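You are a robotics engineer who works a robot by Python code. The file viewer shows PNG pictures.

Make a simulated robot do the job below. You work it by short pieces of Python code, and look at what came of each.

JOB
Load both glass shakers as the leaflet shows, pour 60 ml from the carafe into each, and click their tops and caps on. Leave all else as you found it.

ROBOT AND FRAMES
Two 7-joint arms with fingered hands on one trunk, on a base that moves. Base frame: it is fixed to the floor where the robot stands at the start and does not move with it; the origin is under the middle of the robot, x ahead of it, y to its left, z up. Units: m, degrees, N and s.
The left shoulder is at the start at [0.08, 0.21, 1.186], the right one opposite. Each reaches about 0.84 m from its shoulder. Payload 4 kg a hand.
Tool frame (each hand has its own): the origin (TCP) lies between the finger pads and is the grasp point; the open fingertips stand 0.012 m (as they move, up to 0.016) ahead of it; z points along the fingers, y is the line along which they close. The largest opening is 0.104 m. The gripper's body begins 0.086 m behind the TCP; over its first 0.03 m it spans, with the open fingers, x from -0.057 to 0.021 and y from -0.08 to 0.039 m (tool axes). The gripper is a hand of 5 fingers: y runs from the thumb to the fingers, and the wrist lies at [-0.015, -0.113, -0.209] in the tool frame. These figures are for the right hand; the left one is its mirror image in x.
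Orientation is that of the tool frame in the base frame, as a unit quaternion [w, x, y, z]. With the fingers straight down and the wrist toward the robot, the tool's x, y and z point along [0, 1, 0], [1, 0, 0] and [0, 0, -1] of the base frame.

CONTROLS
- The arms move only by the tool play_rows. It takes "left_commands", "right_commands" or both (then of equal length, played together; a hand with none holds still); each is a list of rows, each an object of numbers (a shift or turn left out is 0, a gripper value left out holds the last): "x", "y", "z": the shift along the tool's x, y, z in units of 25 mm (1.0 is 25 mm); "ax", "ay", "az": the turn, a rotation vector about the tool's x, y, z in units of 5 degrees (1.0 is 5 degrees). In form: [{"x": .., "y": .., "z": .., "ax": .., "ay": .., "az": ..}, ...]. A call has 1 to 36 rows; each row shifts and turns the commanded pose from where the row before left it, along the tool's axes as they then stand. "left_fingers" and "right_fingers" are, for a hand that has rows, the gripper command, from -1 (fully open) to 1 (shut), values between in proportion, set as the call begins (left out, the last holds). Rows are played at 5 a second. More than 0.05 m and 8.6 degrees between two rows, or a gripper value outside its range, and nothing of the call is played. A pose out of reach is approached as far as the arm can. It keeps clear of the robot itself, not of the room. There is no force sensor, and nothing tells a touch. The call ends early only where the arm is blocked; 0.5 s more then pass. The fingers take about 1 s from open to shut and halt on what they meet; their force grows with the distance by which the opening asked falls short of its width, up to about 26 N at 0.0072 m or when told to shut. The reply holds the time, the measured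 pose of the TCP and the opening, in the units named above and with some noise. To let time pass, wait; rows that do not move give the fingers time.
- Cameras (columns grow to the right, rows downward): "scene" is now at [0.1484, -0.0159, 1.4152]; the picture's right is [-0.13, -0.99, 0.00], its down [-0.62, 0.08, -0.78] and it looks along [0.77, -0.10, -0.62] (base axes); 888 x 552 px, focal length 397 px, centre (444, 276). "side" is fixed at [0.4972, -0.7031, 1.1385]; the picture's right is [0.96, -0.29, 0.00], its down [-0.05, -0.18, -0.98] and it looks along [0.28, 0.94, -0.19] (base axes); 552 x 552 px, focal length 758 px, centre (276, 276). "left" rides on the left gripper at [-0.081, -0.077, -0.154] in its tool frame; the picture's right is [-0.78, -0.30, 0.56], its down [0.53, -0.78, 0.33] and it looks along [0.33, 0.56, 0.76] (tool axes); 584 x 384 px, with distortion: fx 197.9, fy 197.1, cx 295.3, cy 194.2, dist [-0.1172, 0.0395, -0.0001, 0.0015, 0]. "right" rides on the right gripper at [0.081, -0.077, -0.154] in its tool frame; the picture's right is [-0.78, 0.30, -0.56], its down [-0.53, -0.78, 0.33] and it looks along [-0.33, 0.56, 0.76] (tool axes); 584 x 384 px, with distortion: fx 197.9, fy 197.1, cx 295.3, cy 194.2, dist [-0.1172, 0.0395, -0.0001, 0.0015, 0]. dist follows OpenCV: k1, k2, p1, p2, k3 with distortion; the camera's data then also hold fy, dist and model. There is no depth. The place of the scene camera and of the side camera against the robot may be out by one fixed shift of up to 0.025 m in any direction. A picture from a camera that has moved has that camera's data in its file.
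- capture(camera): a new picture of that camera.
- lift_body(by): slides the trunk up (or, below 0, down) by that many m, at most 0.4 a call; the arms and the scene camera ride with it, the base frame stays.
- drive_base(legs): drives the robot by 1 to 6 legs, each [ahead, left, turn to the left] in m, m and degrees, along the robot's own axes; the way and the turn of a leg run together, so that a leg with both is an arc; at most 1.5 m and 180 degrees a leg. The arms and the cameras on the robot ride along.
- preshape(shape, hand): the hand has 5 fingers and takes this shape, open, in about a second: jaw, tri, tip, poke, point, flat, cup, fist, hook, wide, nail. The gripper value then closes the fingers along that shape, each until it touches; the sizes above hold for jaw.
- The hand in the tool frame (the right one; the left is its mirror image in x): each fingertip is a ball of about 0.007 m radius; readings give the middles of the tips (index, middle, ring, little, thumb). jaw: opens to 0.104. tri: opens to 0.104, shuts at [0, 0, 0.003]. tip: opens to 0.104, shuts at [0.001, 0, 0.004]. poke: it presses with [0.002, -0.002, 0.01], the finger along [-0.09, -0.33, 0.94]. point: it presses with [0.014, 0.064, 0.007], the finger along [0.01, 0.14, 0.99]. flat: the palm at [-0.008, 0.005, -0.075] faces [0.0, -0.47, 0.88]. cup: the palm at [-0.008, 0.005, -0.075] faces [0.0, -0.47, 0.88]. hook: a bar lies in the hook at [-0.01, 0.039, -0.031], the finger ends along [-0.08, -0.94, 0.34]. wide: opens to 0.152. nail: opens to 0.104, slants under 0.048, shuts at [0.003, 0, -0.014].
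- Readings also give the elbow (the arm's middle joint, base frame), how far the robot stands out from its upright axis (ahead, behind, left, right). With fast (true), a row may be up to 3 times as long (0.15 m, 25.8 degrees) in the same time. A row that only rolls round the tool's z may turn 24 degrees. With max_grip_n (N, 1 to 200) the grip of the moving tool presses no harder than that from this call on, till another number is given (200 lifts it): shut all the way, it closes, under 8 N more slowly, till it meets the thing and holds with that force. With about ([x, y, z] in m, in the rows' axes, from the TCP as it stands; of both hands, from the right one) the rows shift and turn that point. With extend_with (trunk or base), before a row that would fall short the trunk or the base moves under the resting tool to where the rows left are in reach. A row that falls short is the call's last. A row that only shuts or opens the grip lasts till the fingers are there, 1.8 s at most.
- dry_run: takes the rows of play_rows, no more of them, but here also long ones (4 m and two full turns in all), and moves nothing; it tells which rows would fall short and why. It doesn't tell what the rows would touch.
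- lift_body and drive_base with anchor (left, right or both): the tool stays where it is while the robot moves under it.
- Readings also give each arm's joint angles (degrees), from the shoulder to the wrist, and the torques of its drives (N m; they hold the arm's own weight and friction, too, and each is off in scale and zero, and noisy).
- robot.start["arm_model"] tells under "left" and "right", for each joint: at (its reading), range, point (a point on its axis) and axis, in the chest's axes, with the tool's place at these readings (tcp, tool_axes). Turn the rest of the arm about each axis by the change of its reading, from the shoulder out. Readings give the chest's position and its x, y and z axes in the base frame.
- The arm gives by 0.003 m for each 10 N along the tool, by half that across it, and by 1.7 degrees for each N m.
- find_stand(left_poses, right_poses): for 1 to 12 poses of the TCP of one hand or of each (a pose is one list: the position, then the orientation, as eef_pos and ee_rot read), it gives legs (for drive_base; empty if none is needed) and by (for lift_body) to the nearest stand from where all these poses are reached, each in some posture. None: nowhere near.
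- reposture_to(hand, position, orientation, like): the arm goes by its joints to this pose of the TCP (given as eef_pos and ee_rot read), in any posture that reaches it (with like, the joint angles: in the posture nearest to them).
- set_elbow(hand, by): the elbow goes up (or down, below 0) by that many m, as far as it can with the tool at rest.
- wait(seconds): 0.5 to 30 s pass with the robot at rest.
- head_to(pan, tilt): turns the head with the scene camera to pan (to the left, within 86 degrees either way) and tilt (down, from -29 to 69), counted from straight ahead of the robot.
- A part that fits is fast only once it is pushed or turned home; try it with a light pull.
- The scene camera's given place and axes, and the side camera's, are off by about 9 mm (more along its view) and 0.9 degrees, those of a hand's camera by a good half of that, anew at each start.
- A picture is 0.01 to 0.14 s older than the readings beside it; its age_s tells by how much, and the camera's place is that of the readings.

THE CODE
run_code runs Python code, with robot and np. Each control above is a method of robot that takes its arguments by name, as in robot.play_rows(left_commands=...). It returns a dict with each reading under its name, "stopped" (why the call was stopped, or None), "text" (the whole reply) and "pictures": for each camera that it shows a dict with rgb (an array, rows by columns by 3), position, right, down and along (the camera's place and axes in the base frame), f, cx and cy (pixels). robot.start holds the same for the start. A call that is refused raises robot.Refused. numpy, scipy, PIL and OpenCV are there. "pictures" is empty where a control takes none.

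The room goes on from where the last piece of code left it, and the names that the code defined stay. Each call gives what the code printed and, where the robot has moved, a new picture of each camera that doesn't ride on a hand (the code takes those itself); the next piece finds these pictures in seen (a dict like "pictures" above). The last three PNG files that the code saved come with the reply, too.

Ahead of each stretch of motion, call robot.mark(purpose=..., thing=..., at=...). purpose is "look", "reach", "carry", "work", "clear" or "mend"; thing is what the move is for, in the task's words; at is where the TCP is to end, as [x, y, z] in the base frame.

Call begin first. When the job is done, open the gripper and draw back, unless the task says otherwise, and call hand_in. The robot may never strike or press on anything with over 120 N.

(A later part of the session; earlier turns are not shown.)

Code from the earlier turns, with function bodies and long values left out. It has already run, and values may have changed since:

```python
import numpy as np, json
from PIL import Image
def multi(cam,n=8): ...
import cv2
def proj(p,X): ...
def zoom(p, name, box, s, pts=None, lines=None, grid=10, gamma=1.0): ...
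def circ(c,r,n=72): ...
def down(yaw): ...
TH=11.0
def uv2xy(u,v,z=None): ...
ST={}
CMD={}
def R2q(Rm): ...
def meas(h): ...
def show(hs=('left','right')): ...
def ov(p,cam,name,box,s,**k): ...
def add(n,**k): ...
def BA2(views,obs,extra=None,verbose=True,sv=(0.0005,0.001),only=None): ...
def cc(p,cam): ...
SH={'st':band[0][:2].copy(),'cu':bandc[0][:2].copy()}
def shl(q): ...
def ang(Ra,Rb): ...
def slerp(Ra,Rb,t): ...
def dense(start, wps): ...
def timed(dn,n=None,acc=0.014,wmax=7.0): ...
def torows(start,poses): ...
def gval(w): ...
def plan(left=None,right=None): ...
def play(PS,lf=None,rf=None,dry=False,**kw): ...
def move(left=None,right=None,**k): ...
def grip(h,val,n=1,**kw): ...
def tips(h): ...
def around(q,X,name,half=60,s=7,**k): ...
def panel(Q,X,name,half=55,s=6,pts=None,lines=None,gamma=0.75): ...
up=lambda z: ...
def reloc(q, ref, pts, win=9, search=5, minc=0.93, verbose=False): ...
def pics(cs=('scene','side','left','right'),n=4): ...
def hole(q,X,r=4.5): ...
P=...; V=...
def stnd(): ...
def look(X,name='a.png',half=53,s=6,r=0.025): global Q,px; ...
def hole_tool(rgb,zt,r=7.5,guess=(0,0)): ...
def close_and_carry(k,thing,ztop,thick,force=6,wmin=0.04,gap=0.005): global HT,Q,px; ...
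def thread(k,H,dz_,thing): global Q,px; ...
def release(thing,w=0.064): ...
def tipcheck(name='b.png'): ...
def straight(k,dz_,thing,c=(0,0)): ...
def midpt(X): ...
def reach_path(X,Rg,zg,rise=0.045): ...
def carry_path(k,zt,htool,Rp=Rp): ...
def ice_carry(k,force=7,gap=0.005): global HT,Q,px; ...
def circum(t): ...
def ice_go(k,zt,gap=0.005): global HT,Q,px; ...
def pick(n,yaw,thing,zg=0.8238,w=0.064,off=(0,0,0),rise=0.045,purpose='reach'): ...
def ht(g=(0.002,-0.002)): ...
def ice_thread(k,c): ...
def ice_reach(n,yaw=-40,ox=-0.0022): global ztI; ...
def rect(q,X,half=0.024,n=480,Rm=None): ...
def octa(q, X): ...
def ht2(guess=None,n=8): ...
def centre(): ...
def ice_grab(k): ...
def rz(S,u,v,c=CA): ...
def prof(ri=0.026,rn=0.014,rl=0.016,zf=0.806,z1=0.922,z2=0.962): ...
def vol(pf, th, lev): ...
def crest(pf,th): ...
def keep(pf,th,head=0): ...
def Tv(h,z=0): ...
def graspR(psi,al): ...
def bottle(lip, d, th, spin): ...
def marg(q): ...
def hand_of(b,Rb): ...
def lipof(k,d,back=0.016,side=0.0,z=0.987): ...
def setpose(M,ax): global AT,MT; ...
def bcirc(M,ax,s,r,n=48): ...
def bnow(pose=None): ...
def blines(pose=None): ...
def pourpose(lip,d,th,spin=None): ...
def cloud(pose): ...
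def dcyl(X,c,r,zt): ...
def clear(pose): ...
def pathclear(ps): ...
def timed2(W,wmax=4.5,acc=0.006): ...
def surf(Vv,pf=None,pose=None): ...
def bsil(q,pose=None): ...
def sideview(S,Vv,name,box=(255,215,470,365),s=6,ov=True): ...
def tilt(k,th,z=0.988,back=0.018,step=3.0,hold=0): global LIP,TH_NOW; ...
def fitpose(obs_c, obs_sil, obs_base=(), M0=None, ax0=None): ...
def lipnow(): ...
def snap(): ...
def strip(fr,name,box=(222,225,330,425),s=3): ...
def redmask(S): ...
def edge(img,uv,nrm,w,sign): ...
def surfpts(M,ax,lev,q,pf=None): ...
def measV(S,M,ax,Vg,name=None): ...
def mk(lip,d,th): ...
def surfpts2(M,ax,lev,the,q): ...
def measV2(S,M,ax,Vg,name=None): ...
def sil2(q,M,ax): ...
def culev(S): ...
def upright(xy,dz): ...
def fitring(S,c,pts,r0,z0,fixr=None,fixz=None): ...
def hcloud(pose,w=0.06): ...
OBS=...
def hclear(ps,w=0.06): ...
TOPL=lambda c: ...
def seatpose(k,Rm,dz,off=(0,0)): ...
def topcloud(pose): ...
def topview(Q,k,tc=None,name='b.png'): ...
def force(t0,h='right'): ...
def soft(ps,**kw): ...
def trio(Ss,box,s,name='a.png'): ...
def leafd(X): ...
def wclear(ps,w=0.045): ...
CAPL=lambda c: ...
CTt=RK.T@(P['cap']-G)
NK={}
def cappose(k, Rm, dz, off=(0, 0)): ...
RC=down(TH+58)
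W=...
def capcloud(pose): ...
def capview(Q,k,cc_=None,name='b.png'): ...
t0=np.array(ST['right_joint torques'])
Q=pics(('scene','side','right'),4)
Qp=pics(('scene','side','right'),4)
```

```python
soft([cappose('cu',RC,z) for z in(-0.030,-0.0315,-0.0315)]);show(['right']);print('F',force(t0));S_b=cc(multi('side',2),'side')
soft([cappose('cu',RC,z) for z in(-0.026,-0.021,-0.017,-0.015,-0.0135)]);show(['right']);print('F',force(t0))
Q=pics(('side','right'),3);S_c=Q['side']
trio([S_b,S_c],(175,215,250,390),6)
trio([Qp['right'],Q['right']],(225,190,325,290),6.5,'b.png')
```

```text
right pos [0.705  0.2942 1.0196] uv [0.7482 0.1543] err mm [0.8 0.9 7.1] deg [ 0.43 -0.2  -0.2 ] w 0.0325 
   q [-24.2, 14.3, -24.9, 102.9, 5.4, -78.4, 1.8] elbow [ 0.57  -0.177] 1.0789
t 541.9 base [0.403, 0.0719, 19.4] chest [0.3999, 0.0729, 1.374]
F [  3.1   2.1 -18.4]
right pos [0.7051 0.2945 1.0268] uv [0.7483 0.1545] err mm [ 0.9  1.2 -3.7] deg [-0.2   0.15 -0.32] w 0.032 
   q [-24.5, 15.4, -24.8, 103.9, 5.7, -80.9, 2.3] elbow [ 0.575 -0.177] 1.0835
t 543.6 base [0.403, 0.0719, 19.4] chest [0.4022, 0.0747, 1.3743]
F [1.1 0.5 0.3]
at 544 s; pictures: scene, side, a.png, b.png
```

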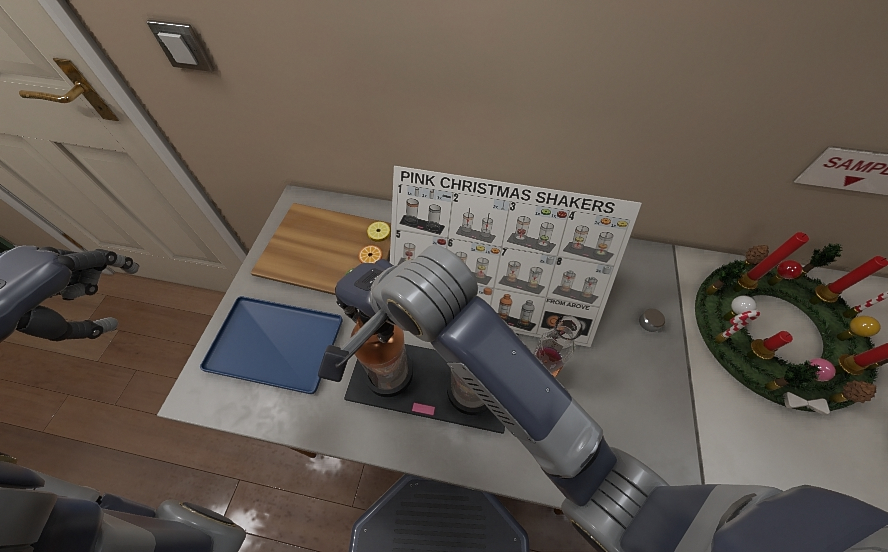

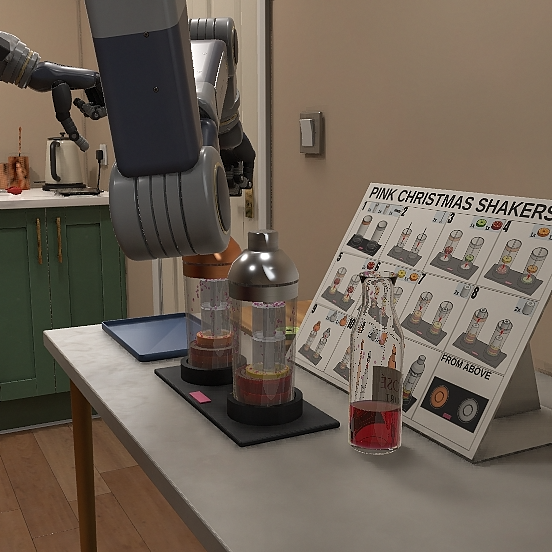

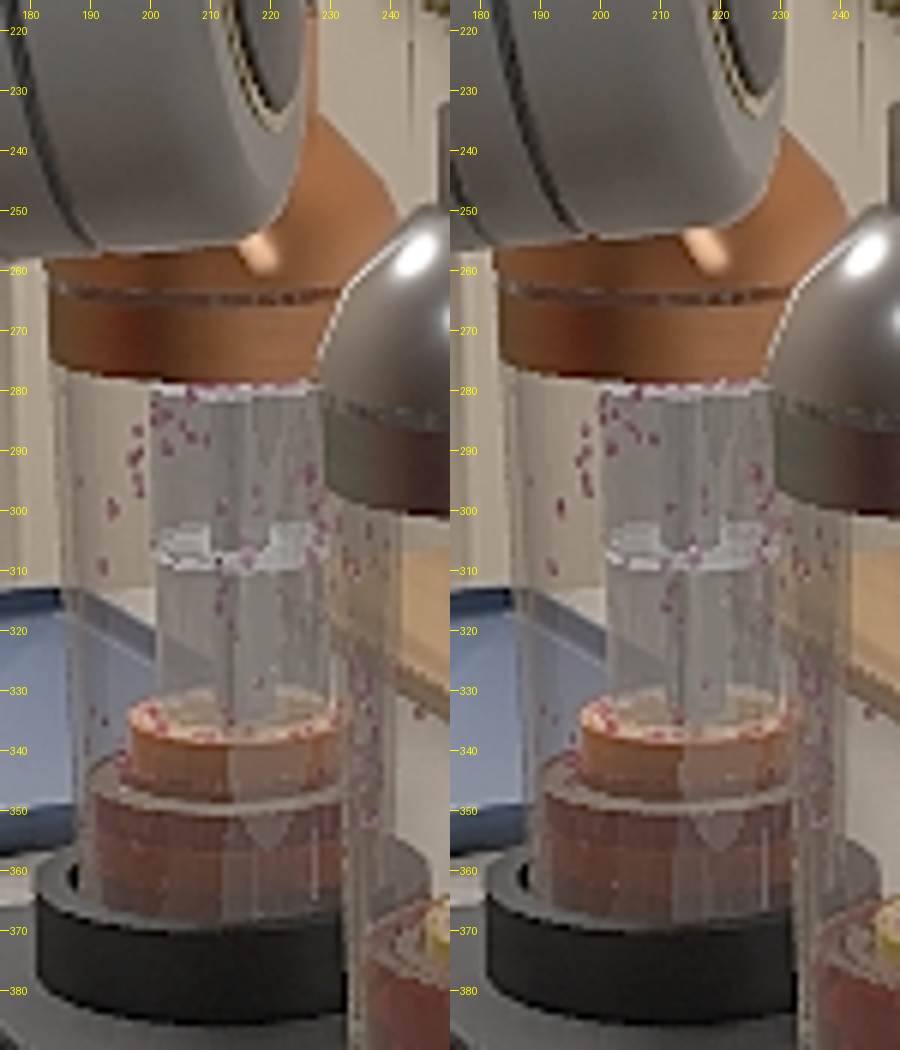

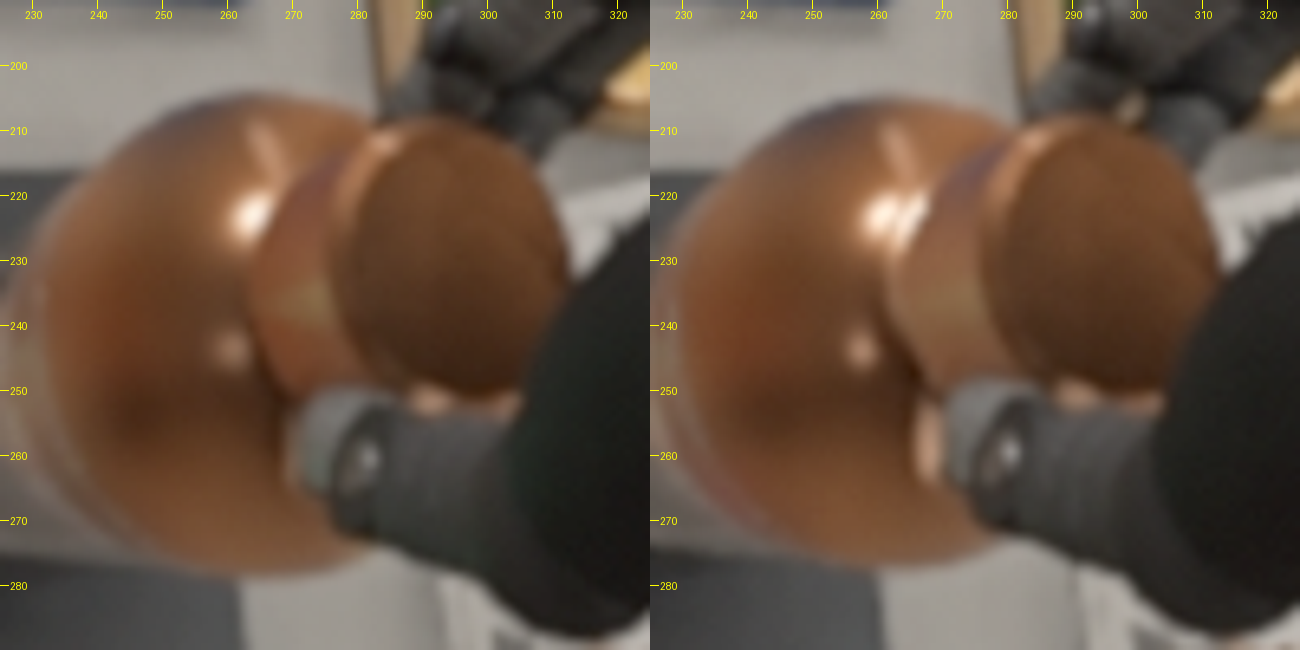

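```python
robot.mark(purpose='work',thing='click the copper cap on again',at=cappose('cu',RC,-0.0205)[0].tolist())
soft([cappose('cu',RC,z) for z in(-0.008,0.0,0.006,0.008)])
Q=pics(('scene','side','right'),6);V['ccap_h2']=Q;capview(Q,'cu');show(['right'])
trio([V['ccap_h']['right'],Q['right']],(225,190,325,290),6.5,'a.png')
```

```text
right pos [0.7056 0.2939 1.0499] uv [0.7487 0.1539] err mm [ 1.4  0.6 -2.1] deg [-0.2   0.15 -0.32] w 0.031 
   q [-24.9, 18.1, -24.6, 105.7, 6.5, -85.2, 3.2] elbow [ 0.586 -0.169] 1.0824
t 545.2 base [0.403, 0.0719, 19.4] chest [0.4023, 0.0746, 1.3743]
at 547 s; pictures: scene, side, b.png, a.png
```

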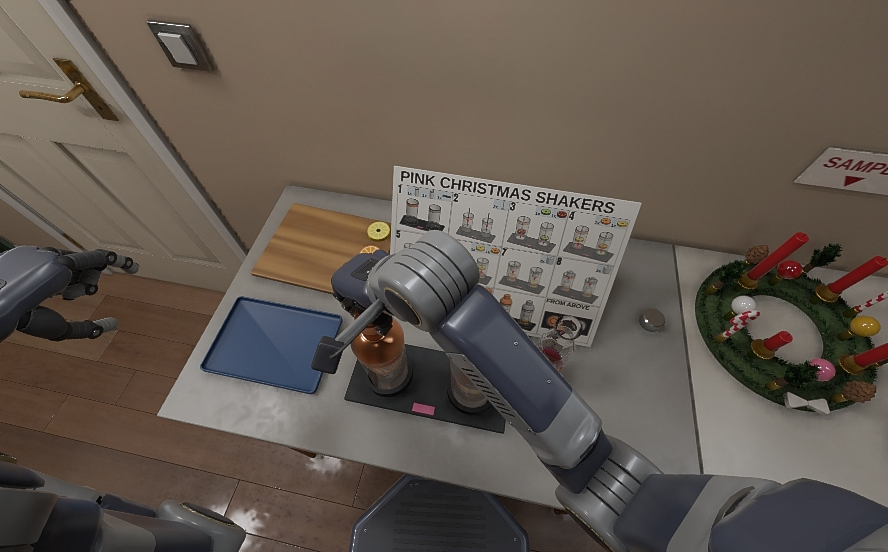

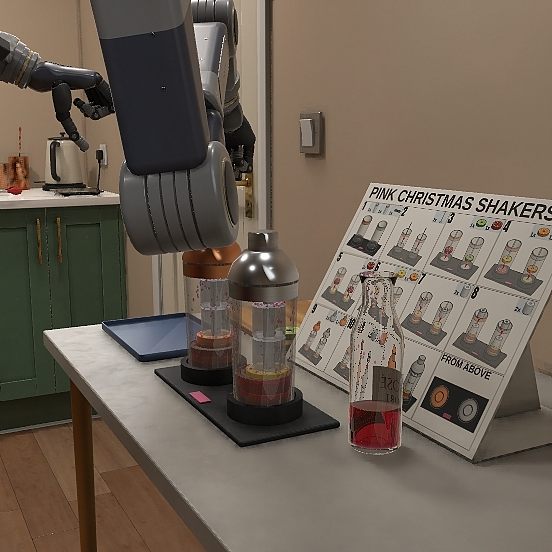

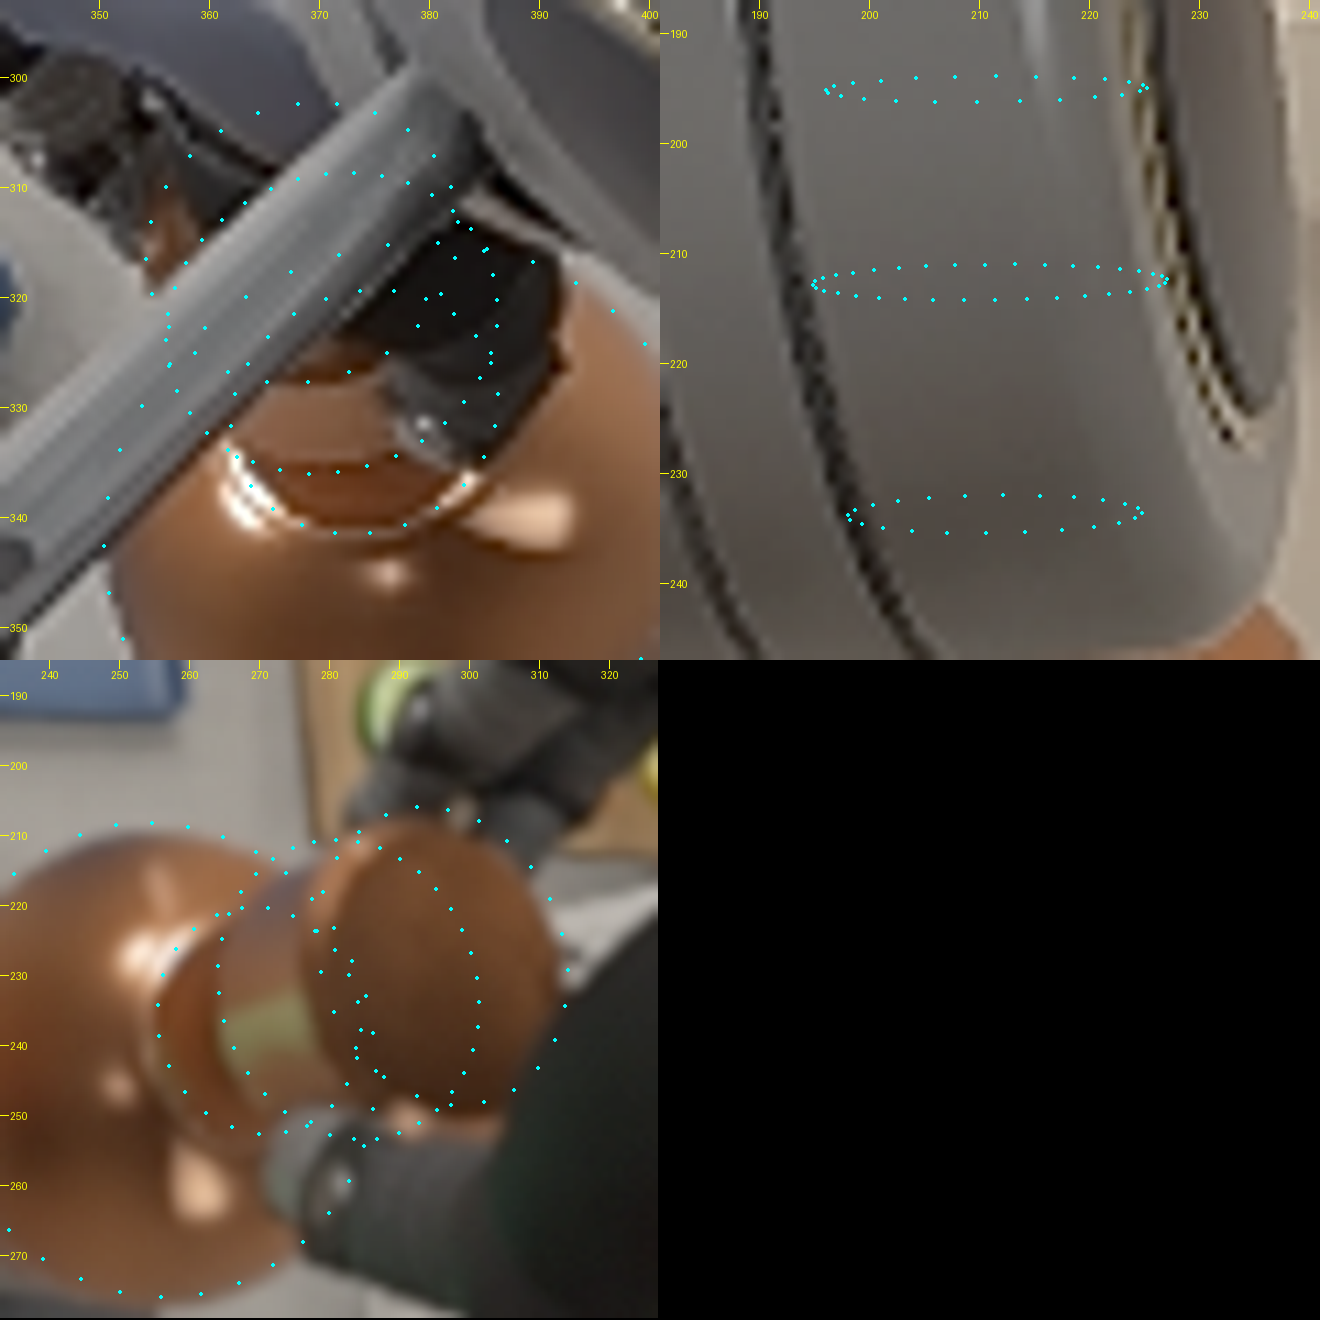

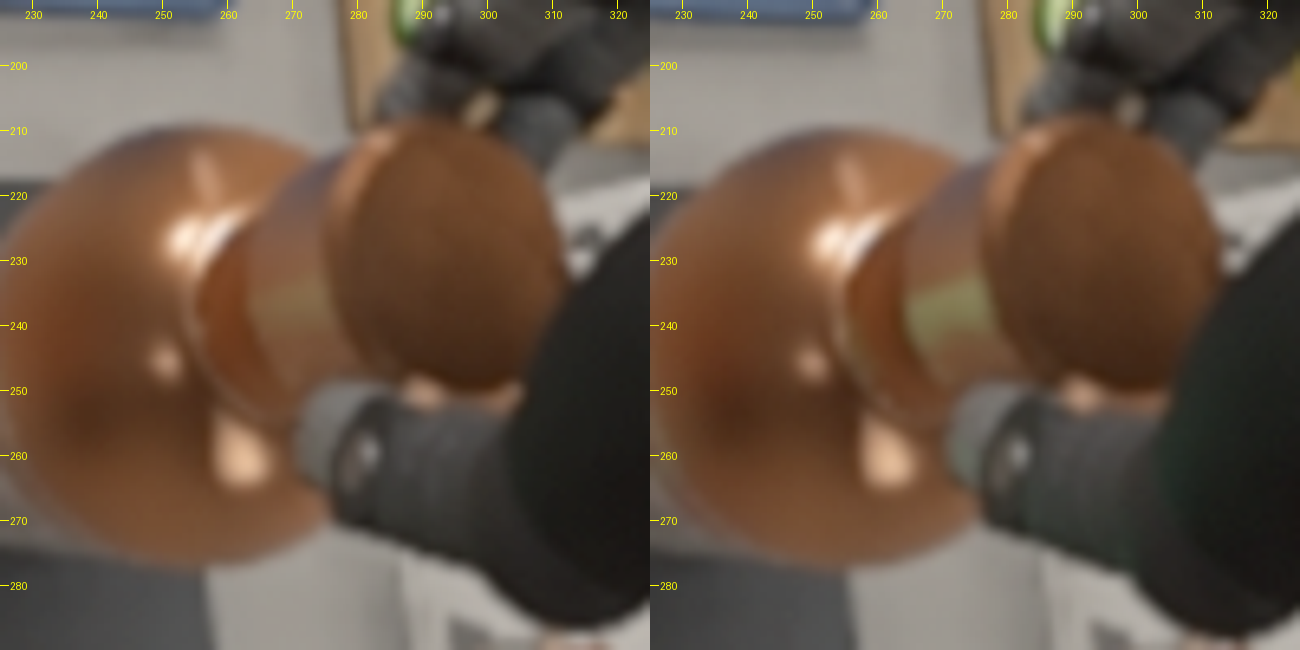

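```python
OFF=np.array([-0.0003,-0.0002])
def rel(rgb):
    g=cv2.cvtColor(rgb,cv2.COLOR_RGB2GRAY).astype(np.float32)
    # dome's left outline and cap's right outline, sub-pixel, in the hand picture
    def e(r0,r1,c0,c1,sg):
        pr=g[r0:r1,c0:c1].mean(0);d=np.clip(sg*np.diff(pr),0,None)**3;return c0+1+(d*np.arange(len(d))).sum()/d.sum()
    sp=g[238:250,250:266];w=np.clip(sp-np.percentile(sp,75),0,None)**2;yy,xx=np.mgrid[238:250,250:266]
    return round(float((w*xx).sum()/w.sum()+.5),2),round(float(e(222,228,304,317,1)),2)
def bandrow(S,c=(200,225),r=(273,284)):
    a=S['rgb'].astype(float)[r[0]:r[1],c[0]:c[1],2].mean(1);d=np.clip(np.diff(a),0,None)**2;return round(float(r[0]+1+(d*np.arange(len(d))).sum()/d.sum()),2)
def rep(tag,**kw):
    H=multi('right',4);S=multi('side',2);p=meas('right')[0]
    print(tag,'z',round(p[2],4),'err',round((p[2]-CMD['right'][0][2])*1000,1),'F',force(t0),'dome/cap',rel(H['rgb']),'band',bandrow(S,**kw));return H,S
soft([cappose('cu',RC,z,OFF) for z in(0.003,-0.003,-0.009,-0.013,-0.016)]);t0=np.array(ST['right_joint torques']);R1=rep('-16')
soft([cappose('cu',RC,z,OFF) for z in(-0.020,-0.025,-0.030,-0.034,-0.036,-0.036)]);R2=rep('-36')
soft([cappose('cu',RC,z,OFF) for z in(-0.031,-0.026,-0.022,-0.020)]);R3=rep('-20')
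trio([R1[0],R2[0],R3[0]],(235,195,320,280),5.1,'a.png')
```

```text
-16 z 1.0259 err -2.1 F [0. 0. 0.] dome/cap (258.69, 312.48) band 278.99
-36 z 1.0176 err 9.6 F [  2.    5.8 -27.7] dome/cap (262.23, 313.97) band 279.0
-20 z 1.0189 err -5.1 F [-0.5  1.6 -0.4] dome/cap (261.63, 312.79) band 278.99
at 556 s; pictures: scene, side, a.png
```

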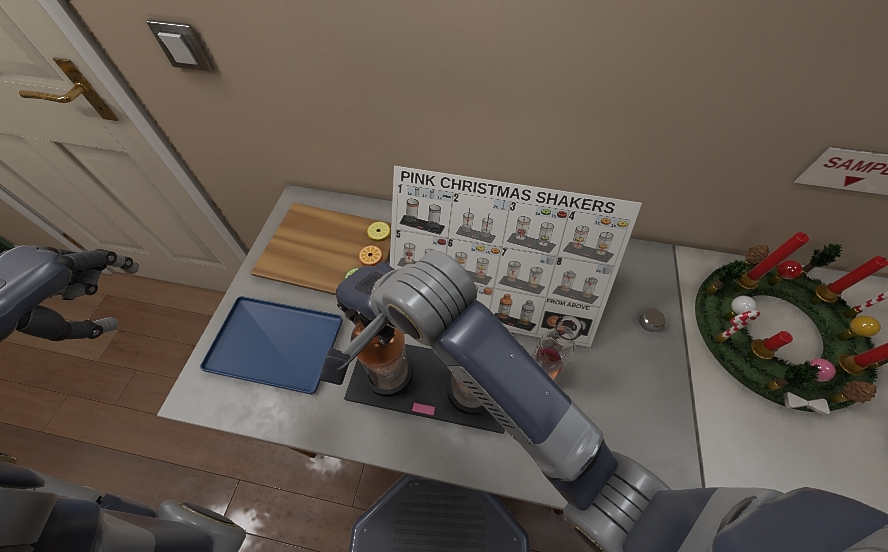

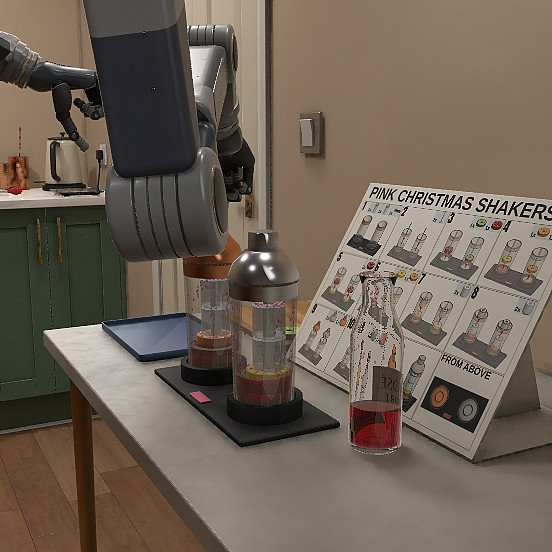

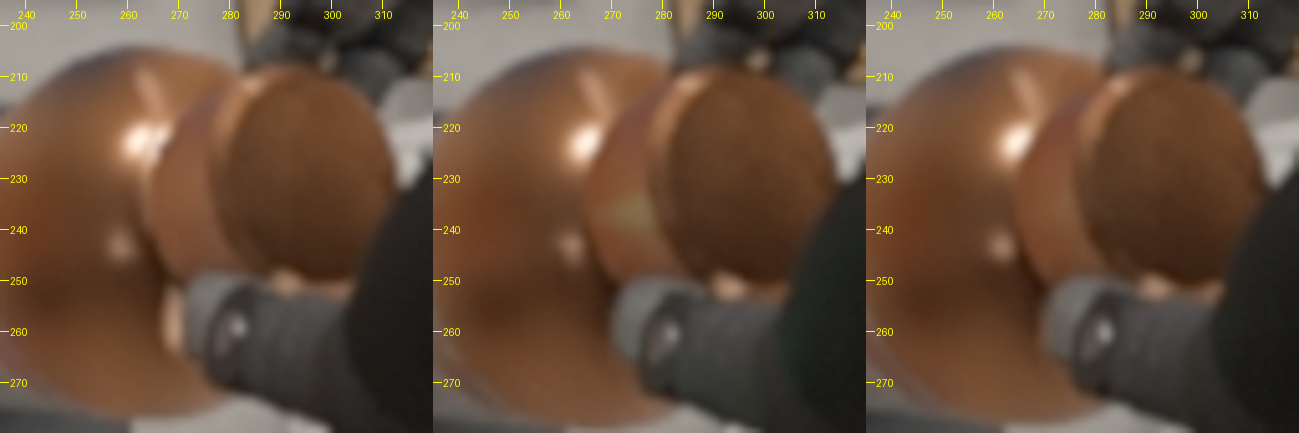

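```python
RR=[R3]
for z in(-0.0185,-0.017,-0.0155,-0.014):
    soft([cappose('cu',RC,z,OFF)]);R_=rep(str(z));RR.append(R_);a,b=rel(R_[0]['rgb'])
    if bandrow(R_[1])<278.5 or a-b<-52.4:break
trio([r_[0] for r_ in RR],(245,200,320,275),3.5 if len(RR)>3 else 5.5,'a.png')
```

```text
-0.0185 z 1.0204 err -5.1 F [-0.3  5.   0.8] dome/cap (261.52, 312.64) band 279.01
-0.017 z 1.0242 err -2.8 F [ 0.4  4.4 -1.3] dome/cap (259.06, 312.8) band 279.0
at 562 s; pictures: scene, side, a.png
```

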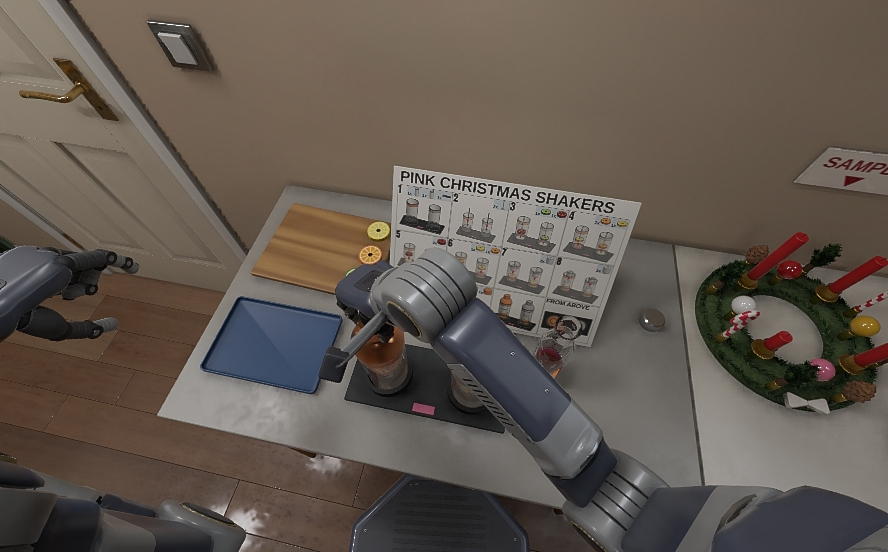

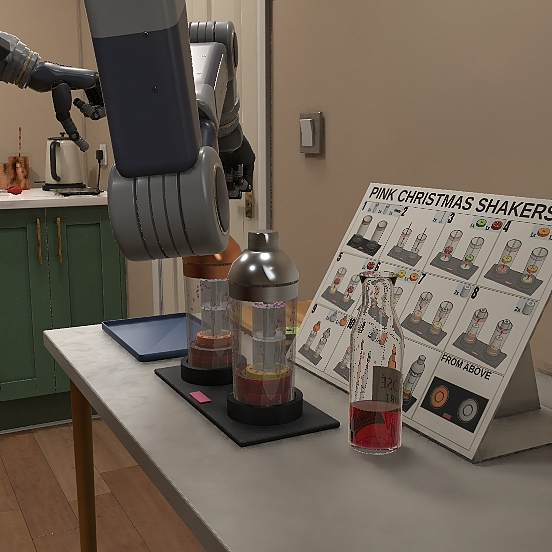

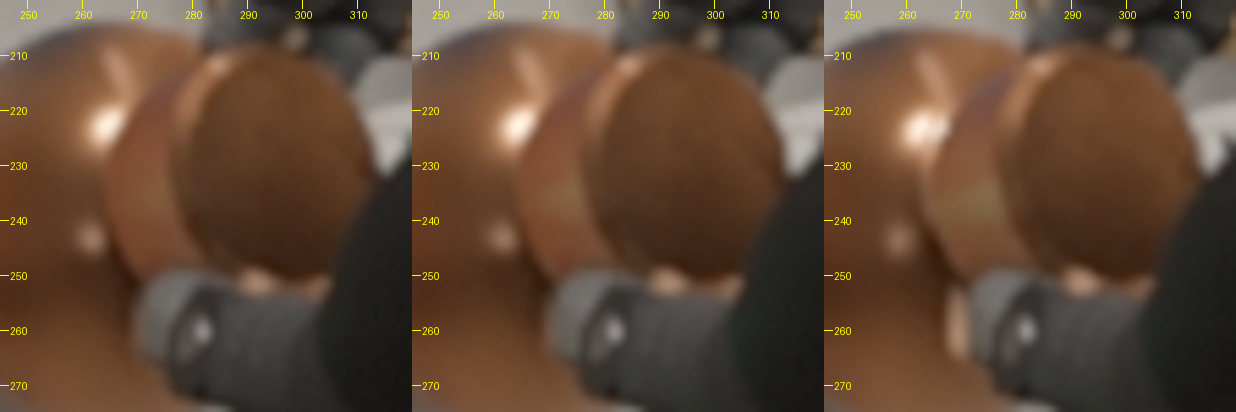

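```python
soft([cappose('cu',RC,z,OFF) for z in(-0.010,-0.002,0.005,0.008,0.008,0.004,-0.002,-0.008,-0.013,-0.016)]);t0=np.array(ST['right_joint torques']);R1=rep('-16')
soft([cappose('cu',RC,z,OFF) for z in(-0.020,-0.025,-0.030,-0.034,-0.034)]);R2=rep('-34')
soft([cappose('cu',RC,z,OFF) for z in(-0.029,-0.025,-0.022,-0.0205,-0.0195)]);R3=rep('-19.5')
trio([R1[0],R2[0],R3[0]],(235,195,320,280),5.1,'a.png')
```

```text
-16 z 1.0239 err -4.1 F [0. 0. 0.] dome/cap (259.35, 312.89) band 279.0
-34 z 1.0186 err 8.6 F [  1.5   4.8 -23.1] dome/cap (262.09, 313.9) band 279.01
-19.5 z 1.0197 err -4.8 F [-0.5 -0.6  1.2] dome/cap (261.63, 312.87) band 278.97
at 571 s; pictures: scene, side, a.png
```

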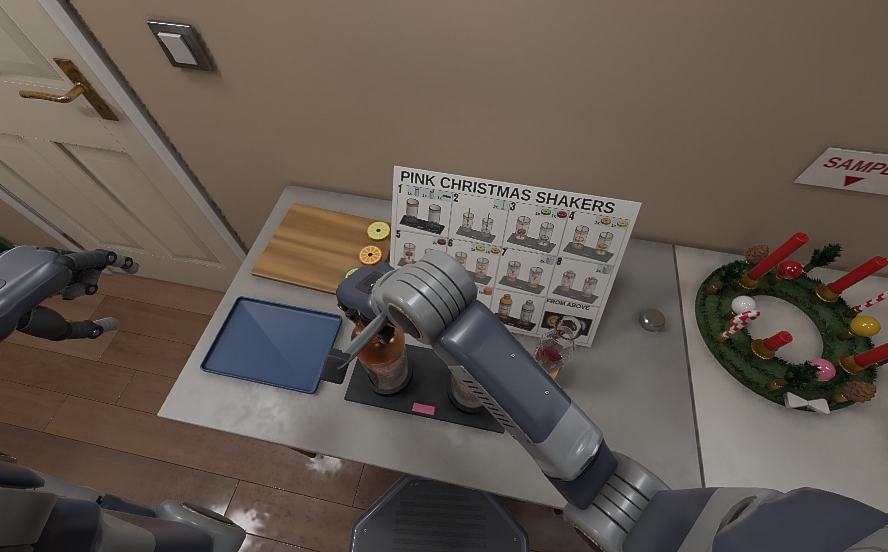

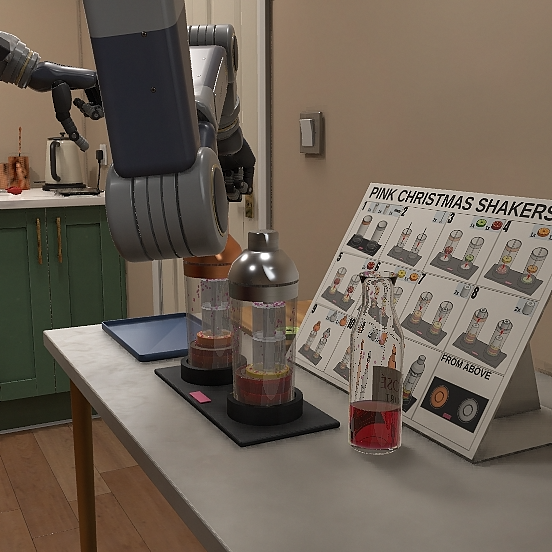

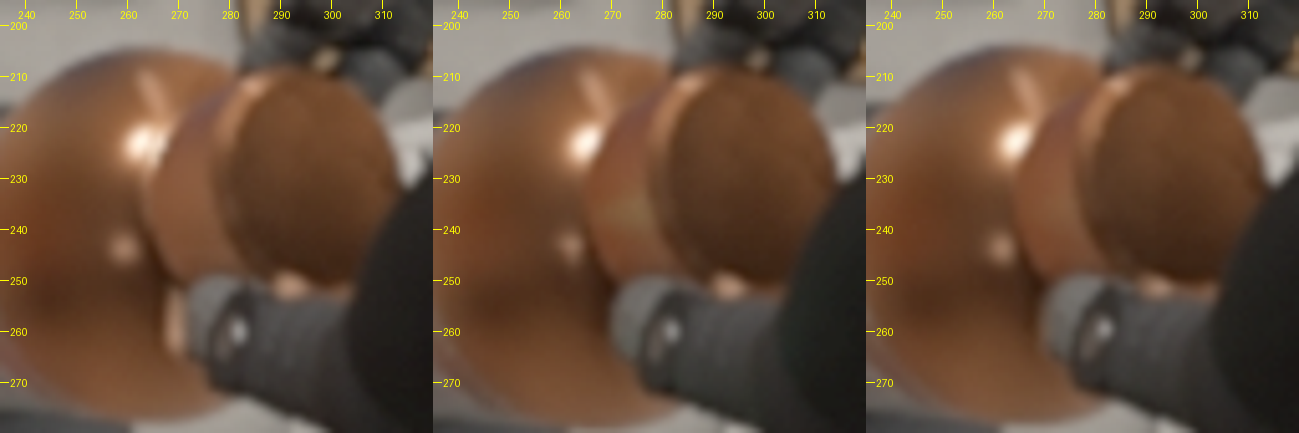

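```python
robot.mark(purpose='clear',thing='copper cap',at=(CMD['right'][0]+up(0.05)).tolist())
soft([cappose('cu',RC,-0.023,OFF)])
soft([CMD['right']],right_fingers=gval(0.068))
OBS['cu']=(SH['cu'],0.042,1.032)
p,Rm=CMD['right'];RK=down(TH+2);P['scap'][2]=0.823;HK=P['scap']+up(0.035)-RK[:,0]*0.003
W=[(p+up(0.06),Rm,0.025,0.02),(uv2xy(0.81,-0.12,1.085),down(TH+35),0.04,0.08),(uv2xy(0.935,-0.335,1.02),RK,0.04,0.06),(HK+up(0.04),RK,0.03,0.03),(HK,RK,0.02)]
PS=plan(right=W);print(hclear(PS['right'][3:],0.045),wclear(PS['right']+[(HK-up(0.042),RK)]))
r=play({'right':PS['right']+[(HK-up(0.042),RK)]},dry=True)
if 'every row is in reach' in r['text'] and min(wclear(PS['right']).values())>20 and min(hclear(PS['right'][3:],0.045).values())>10:
    robot.mark(purpose='reach',thing='steel cap',at=(P['scap']-up(0.006)).tolist())
    play(PS);show(['right'])
    Q=pics(('scene','side','right'),8);V['scap_h']=Q
    px=panel({k:Q[k] for k in('scene','right')},P['scap']-up(0.005),'b.png',half=36,s=9,pts=np.vstack([l[::2] for l in CAPL(P['scap'])]),gamma=.7)
    zoom(Q['side'],'a.png',(175,205,305,305),10,gamma=.8,pts=proj(Q['side'],np.vstack([circ(NK['st'],0.018)[::4],circ(NK['cu']+up(0.003),0.0195)[::4]])))
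```

```text
{'carafe': 69, 'st': 40, 'cu': 37} {'leaf': 59, 'cane': 43, 'ball': 90, 'short': 124, 'candle': 160}
25 rows; every row is in reach
right fingertips at the last pose, as now bent (base frame): [[1.047, -0.141, 0.81], [1.051, -0.158, 0.811], [1.008, -0.185, 0.87], [1.009, -0.197, 0.877], [0.968, -0.169, 0.811]]
right pos [ 1.0088 -0.1596  0.8564] uv [ 0.9598 -0.3492] err mm [ 0.3 -1.5 -1.6] deg [-0.13  0.39  0.07] w 0.0661 
   q [24.3, 17.4, 15.4, 66.5, 18.6, -53.3, -41.1] elbow [ 0.59  -0.216] 1.0825
t 580.3 base [0.403, 0.0719, 19.4] chest [0.4014, 0.0728, 1.3752]
b.png {'scene': (617, 281), 'right': (234, 199)} scale 9 tile 648
at 583 s; pictures: scene, side, b.png, a.png
```

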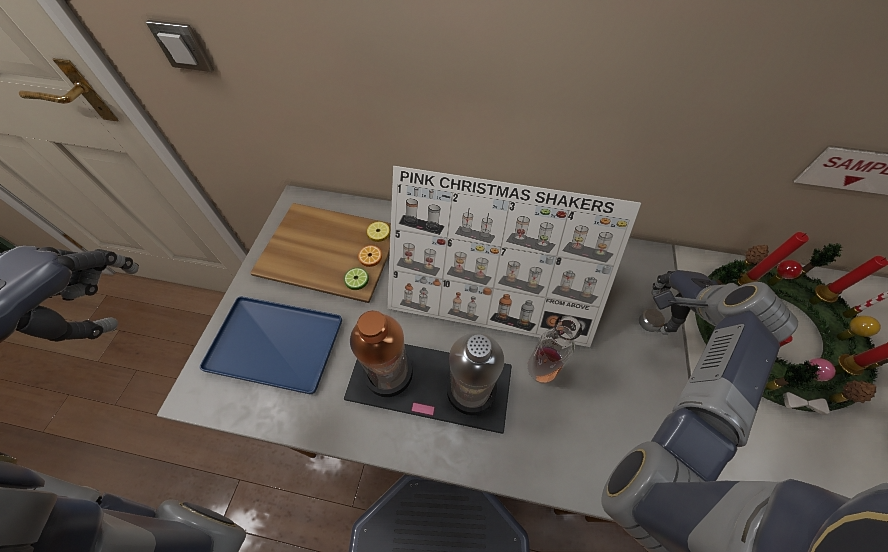

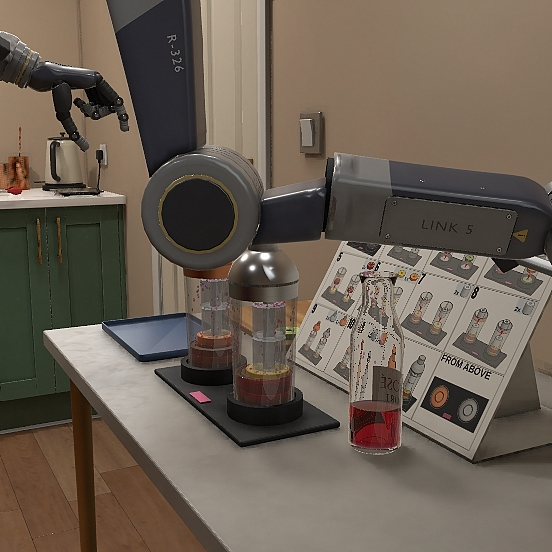

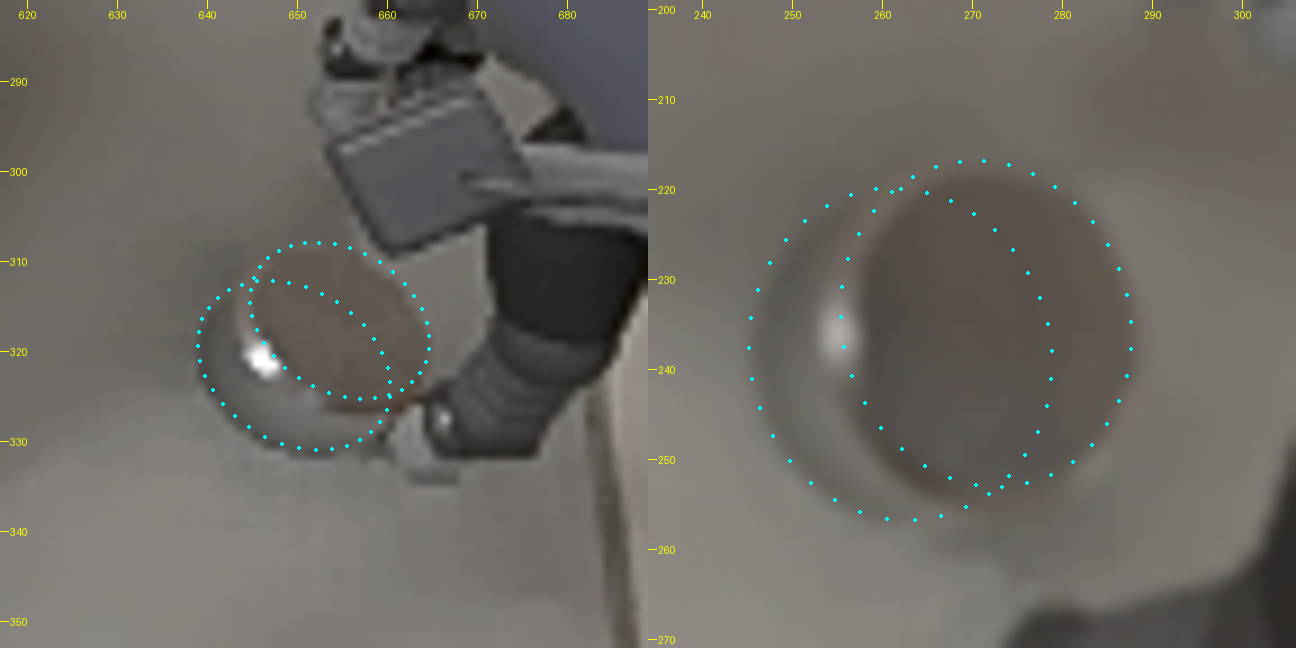

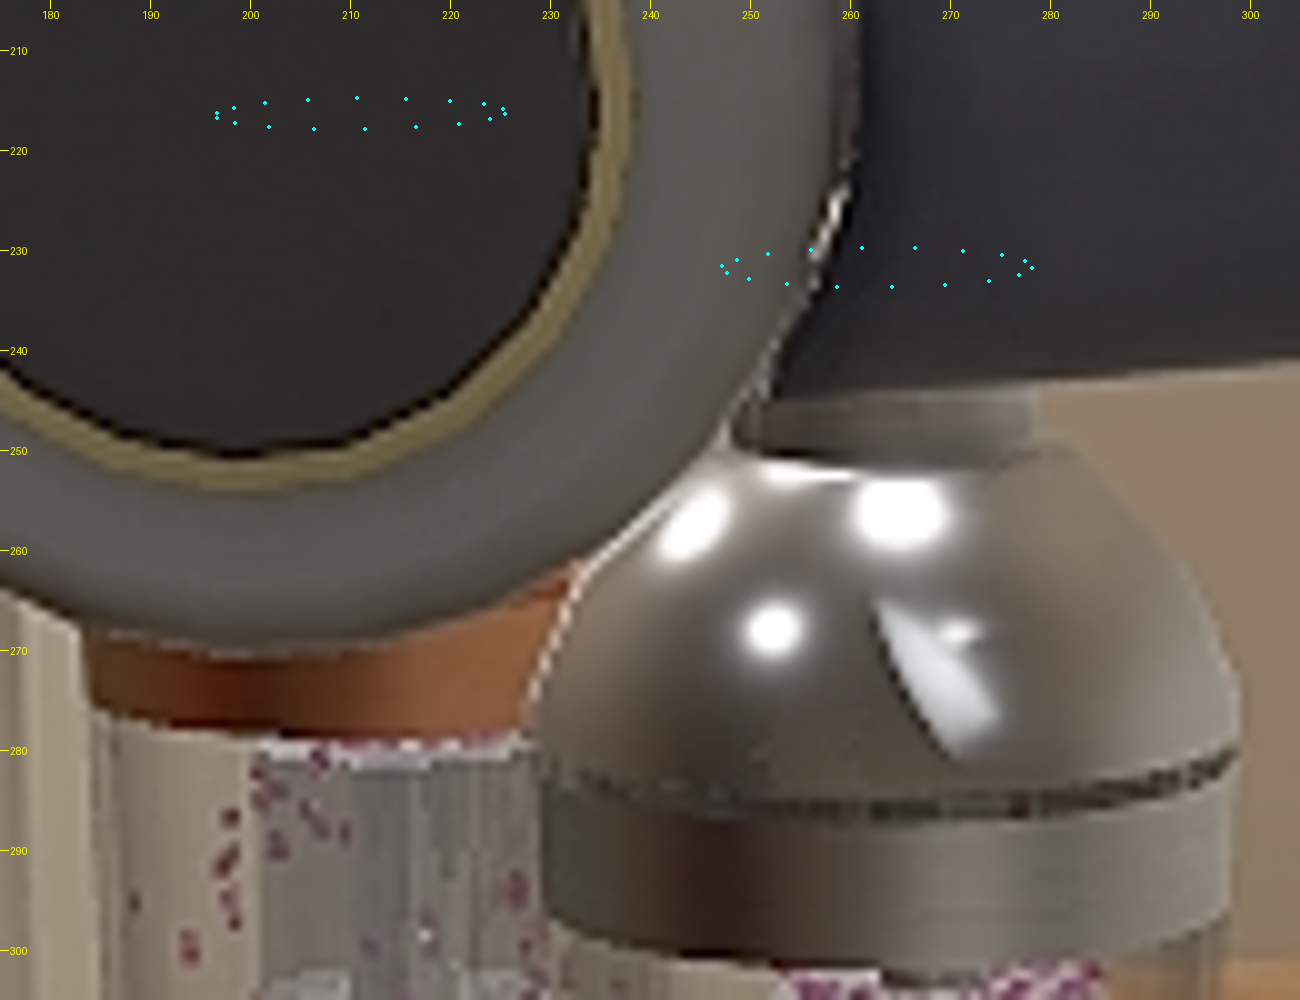

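```python
G=np.r_[(HK+RK[:,0]*0.0005)[:2],0.817]
move(right=[(G,RK,0.015)])
grip('right',1.0,max_grip_n=200);show(['right']);print(ST['right_fingertips'])
Q=pics(('scene','right'),6);V['scap_g']=Q
trio([V['cap_g']['right'],Q['right']],(245,190,335,280),7.2,'a.png')
CTt=RK.T@(P['scap']-G);print(CTt)
NK['st'][:2]=NK['st'][:2]+[0.0003,-0.0006]
RC=down(TH+48)
W=[(G+up(0.10),RK,0.03,0.05),(uv2xy(0.90,-0.30,1.05),down(TH+12),0.04,0.06),(uv2xy(0.81,-0.13,1.078),down(TH+35),0.04,0.05),(cappose('st',RC,0.033)[0],RC,0.035,0.02),(*cappose('st',RC,0.008),0.012)]
PS=plan(right=W)
print(hclear(PS['right'][:-5],0.033),wclear(PS['right'],0.033),{k:round(min(dcyl(capcloud(p_),*OBS[k]) for p_ in PS['right'])*1000) for k in('carafe','cu')})
r=play(PS,dry=True)
```

```text
right pos [ 1.0084 -0.158   0.816 ] uv [ 0.9597 -0.3475] err mm [ 0.  -0.4 -1. ] deg [-0.2   0.3   0.07] w 0.037 
   q [24.9, 18.2, 15.5, 57.7, 21.0, -46.0, -45.3] elbow [ 0.592 -0.219] 1.0853
t 589.3 base [0.403, 0.0719, 19.4] chest [0.4014, 0.0728, 1.3752]
[[0.0098, 0.0241, 0.0044], [-0.009, 0.0253, 0.0029], [-0.0251, -0.0075, -0.0572], [-0.036, -0.0084, -0.0633], [0.0001, -0.0266, 0.0032]]
[ 0.0025  0.     -0.006 ]
{'carafe': 68, 'st': 41, 'cu': 162} {'leaf': 70, 'cane': 45, 'ball': 91, 'short': 127, 'candle': 161} {'carafe': 63, 'cu': 95}
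20 rows; every row is in reach
right fingertips at the last pose, as now bent (base frame): [[0.738, 0.163, 1.045], [0.754, 0.154, 1.046], [0.753, 0.121, 1.114], [0.763, 0.114, 1.119], [0.722, 0.116, 1.046]]
at 591 s; pictures: scene, side, a.png
```

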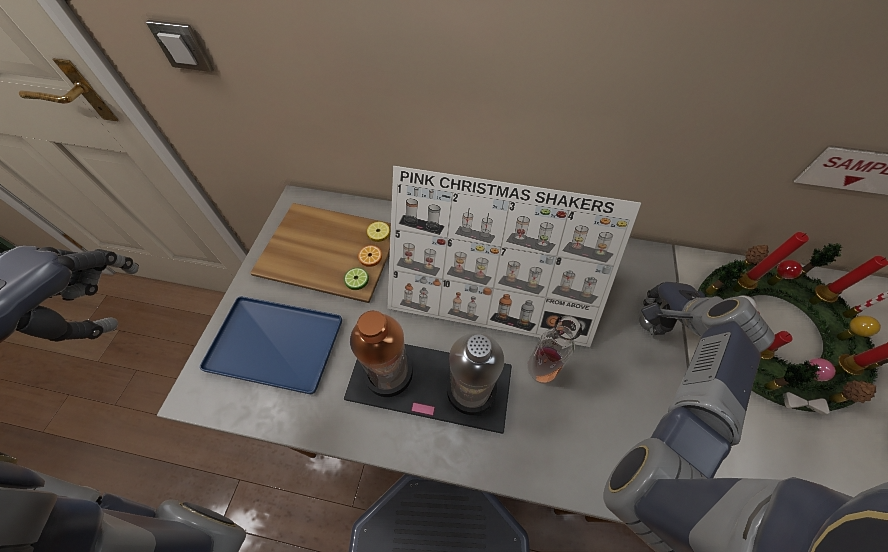

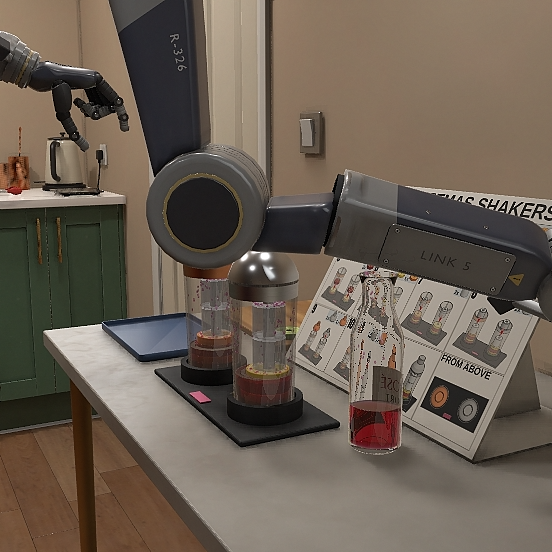

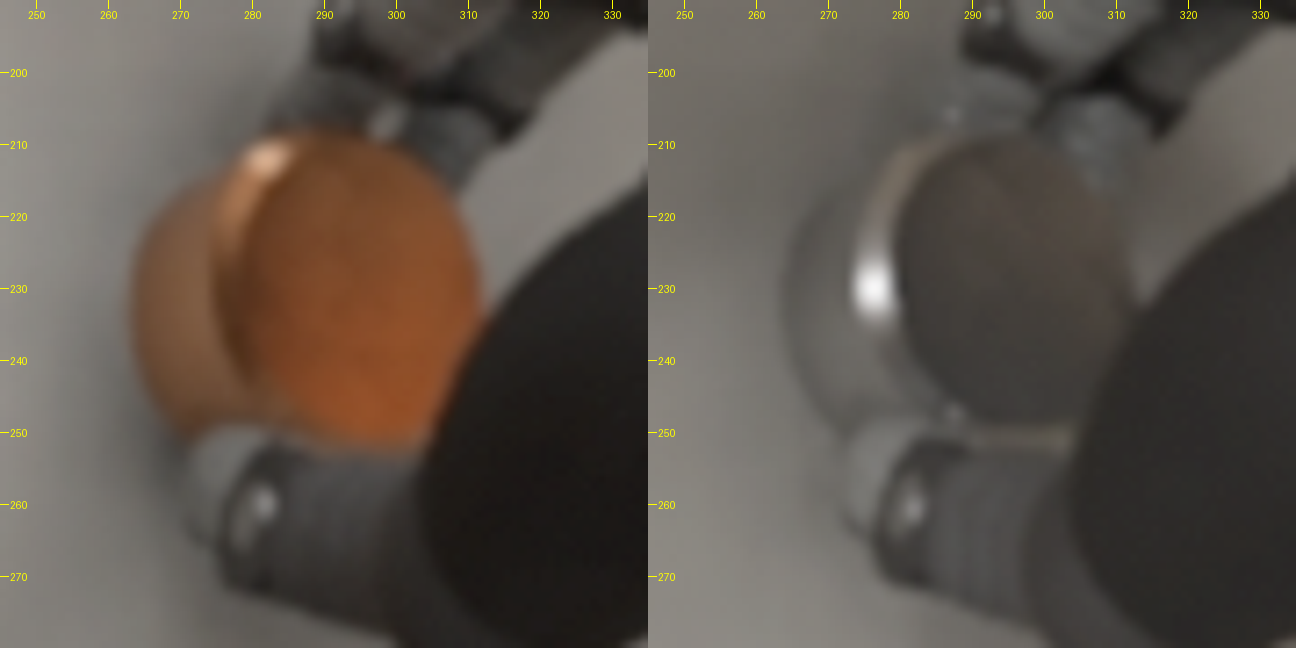

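```python
robot.mark(purpose='carry',thing='steel cap',at=cappose('st',RC,-0.02)[0].tolist())
play(PS);show(['right'])
Q=pics(('scene','side','right'),8);V['scap_h2']=Q;capview(Q,'st')
zoom(Q['side'],'a.png',(175,195,305,305),9,gamma=.8)
```

```text
right pos [0.7336 0.1383 1.0505] uv [ 0.7465 -0.0042] err mm [ 0.5  0.3 -1.5] deg [-0.16  0.28 -0.32] w 0.0317 
   q [-8.0, -4.9, -15.1, 128.3, 8.7, -88.2, -14.1] elbow [ 0.475 -0.222] 1.0753
t 595.7 base [0.403, 0.0719, 19.4] chest [0.4013, 0.0738, 1.3747]
at 598 s; pictures: scene, side, b.png, a.png
```

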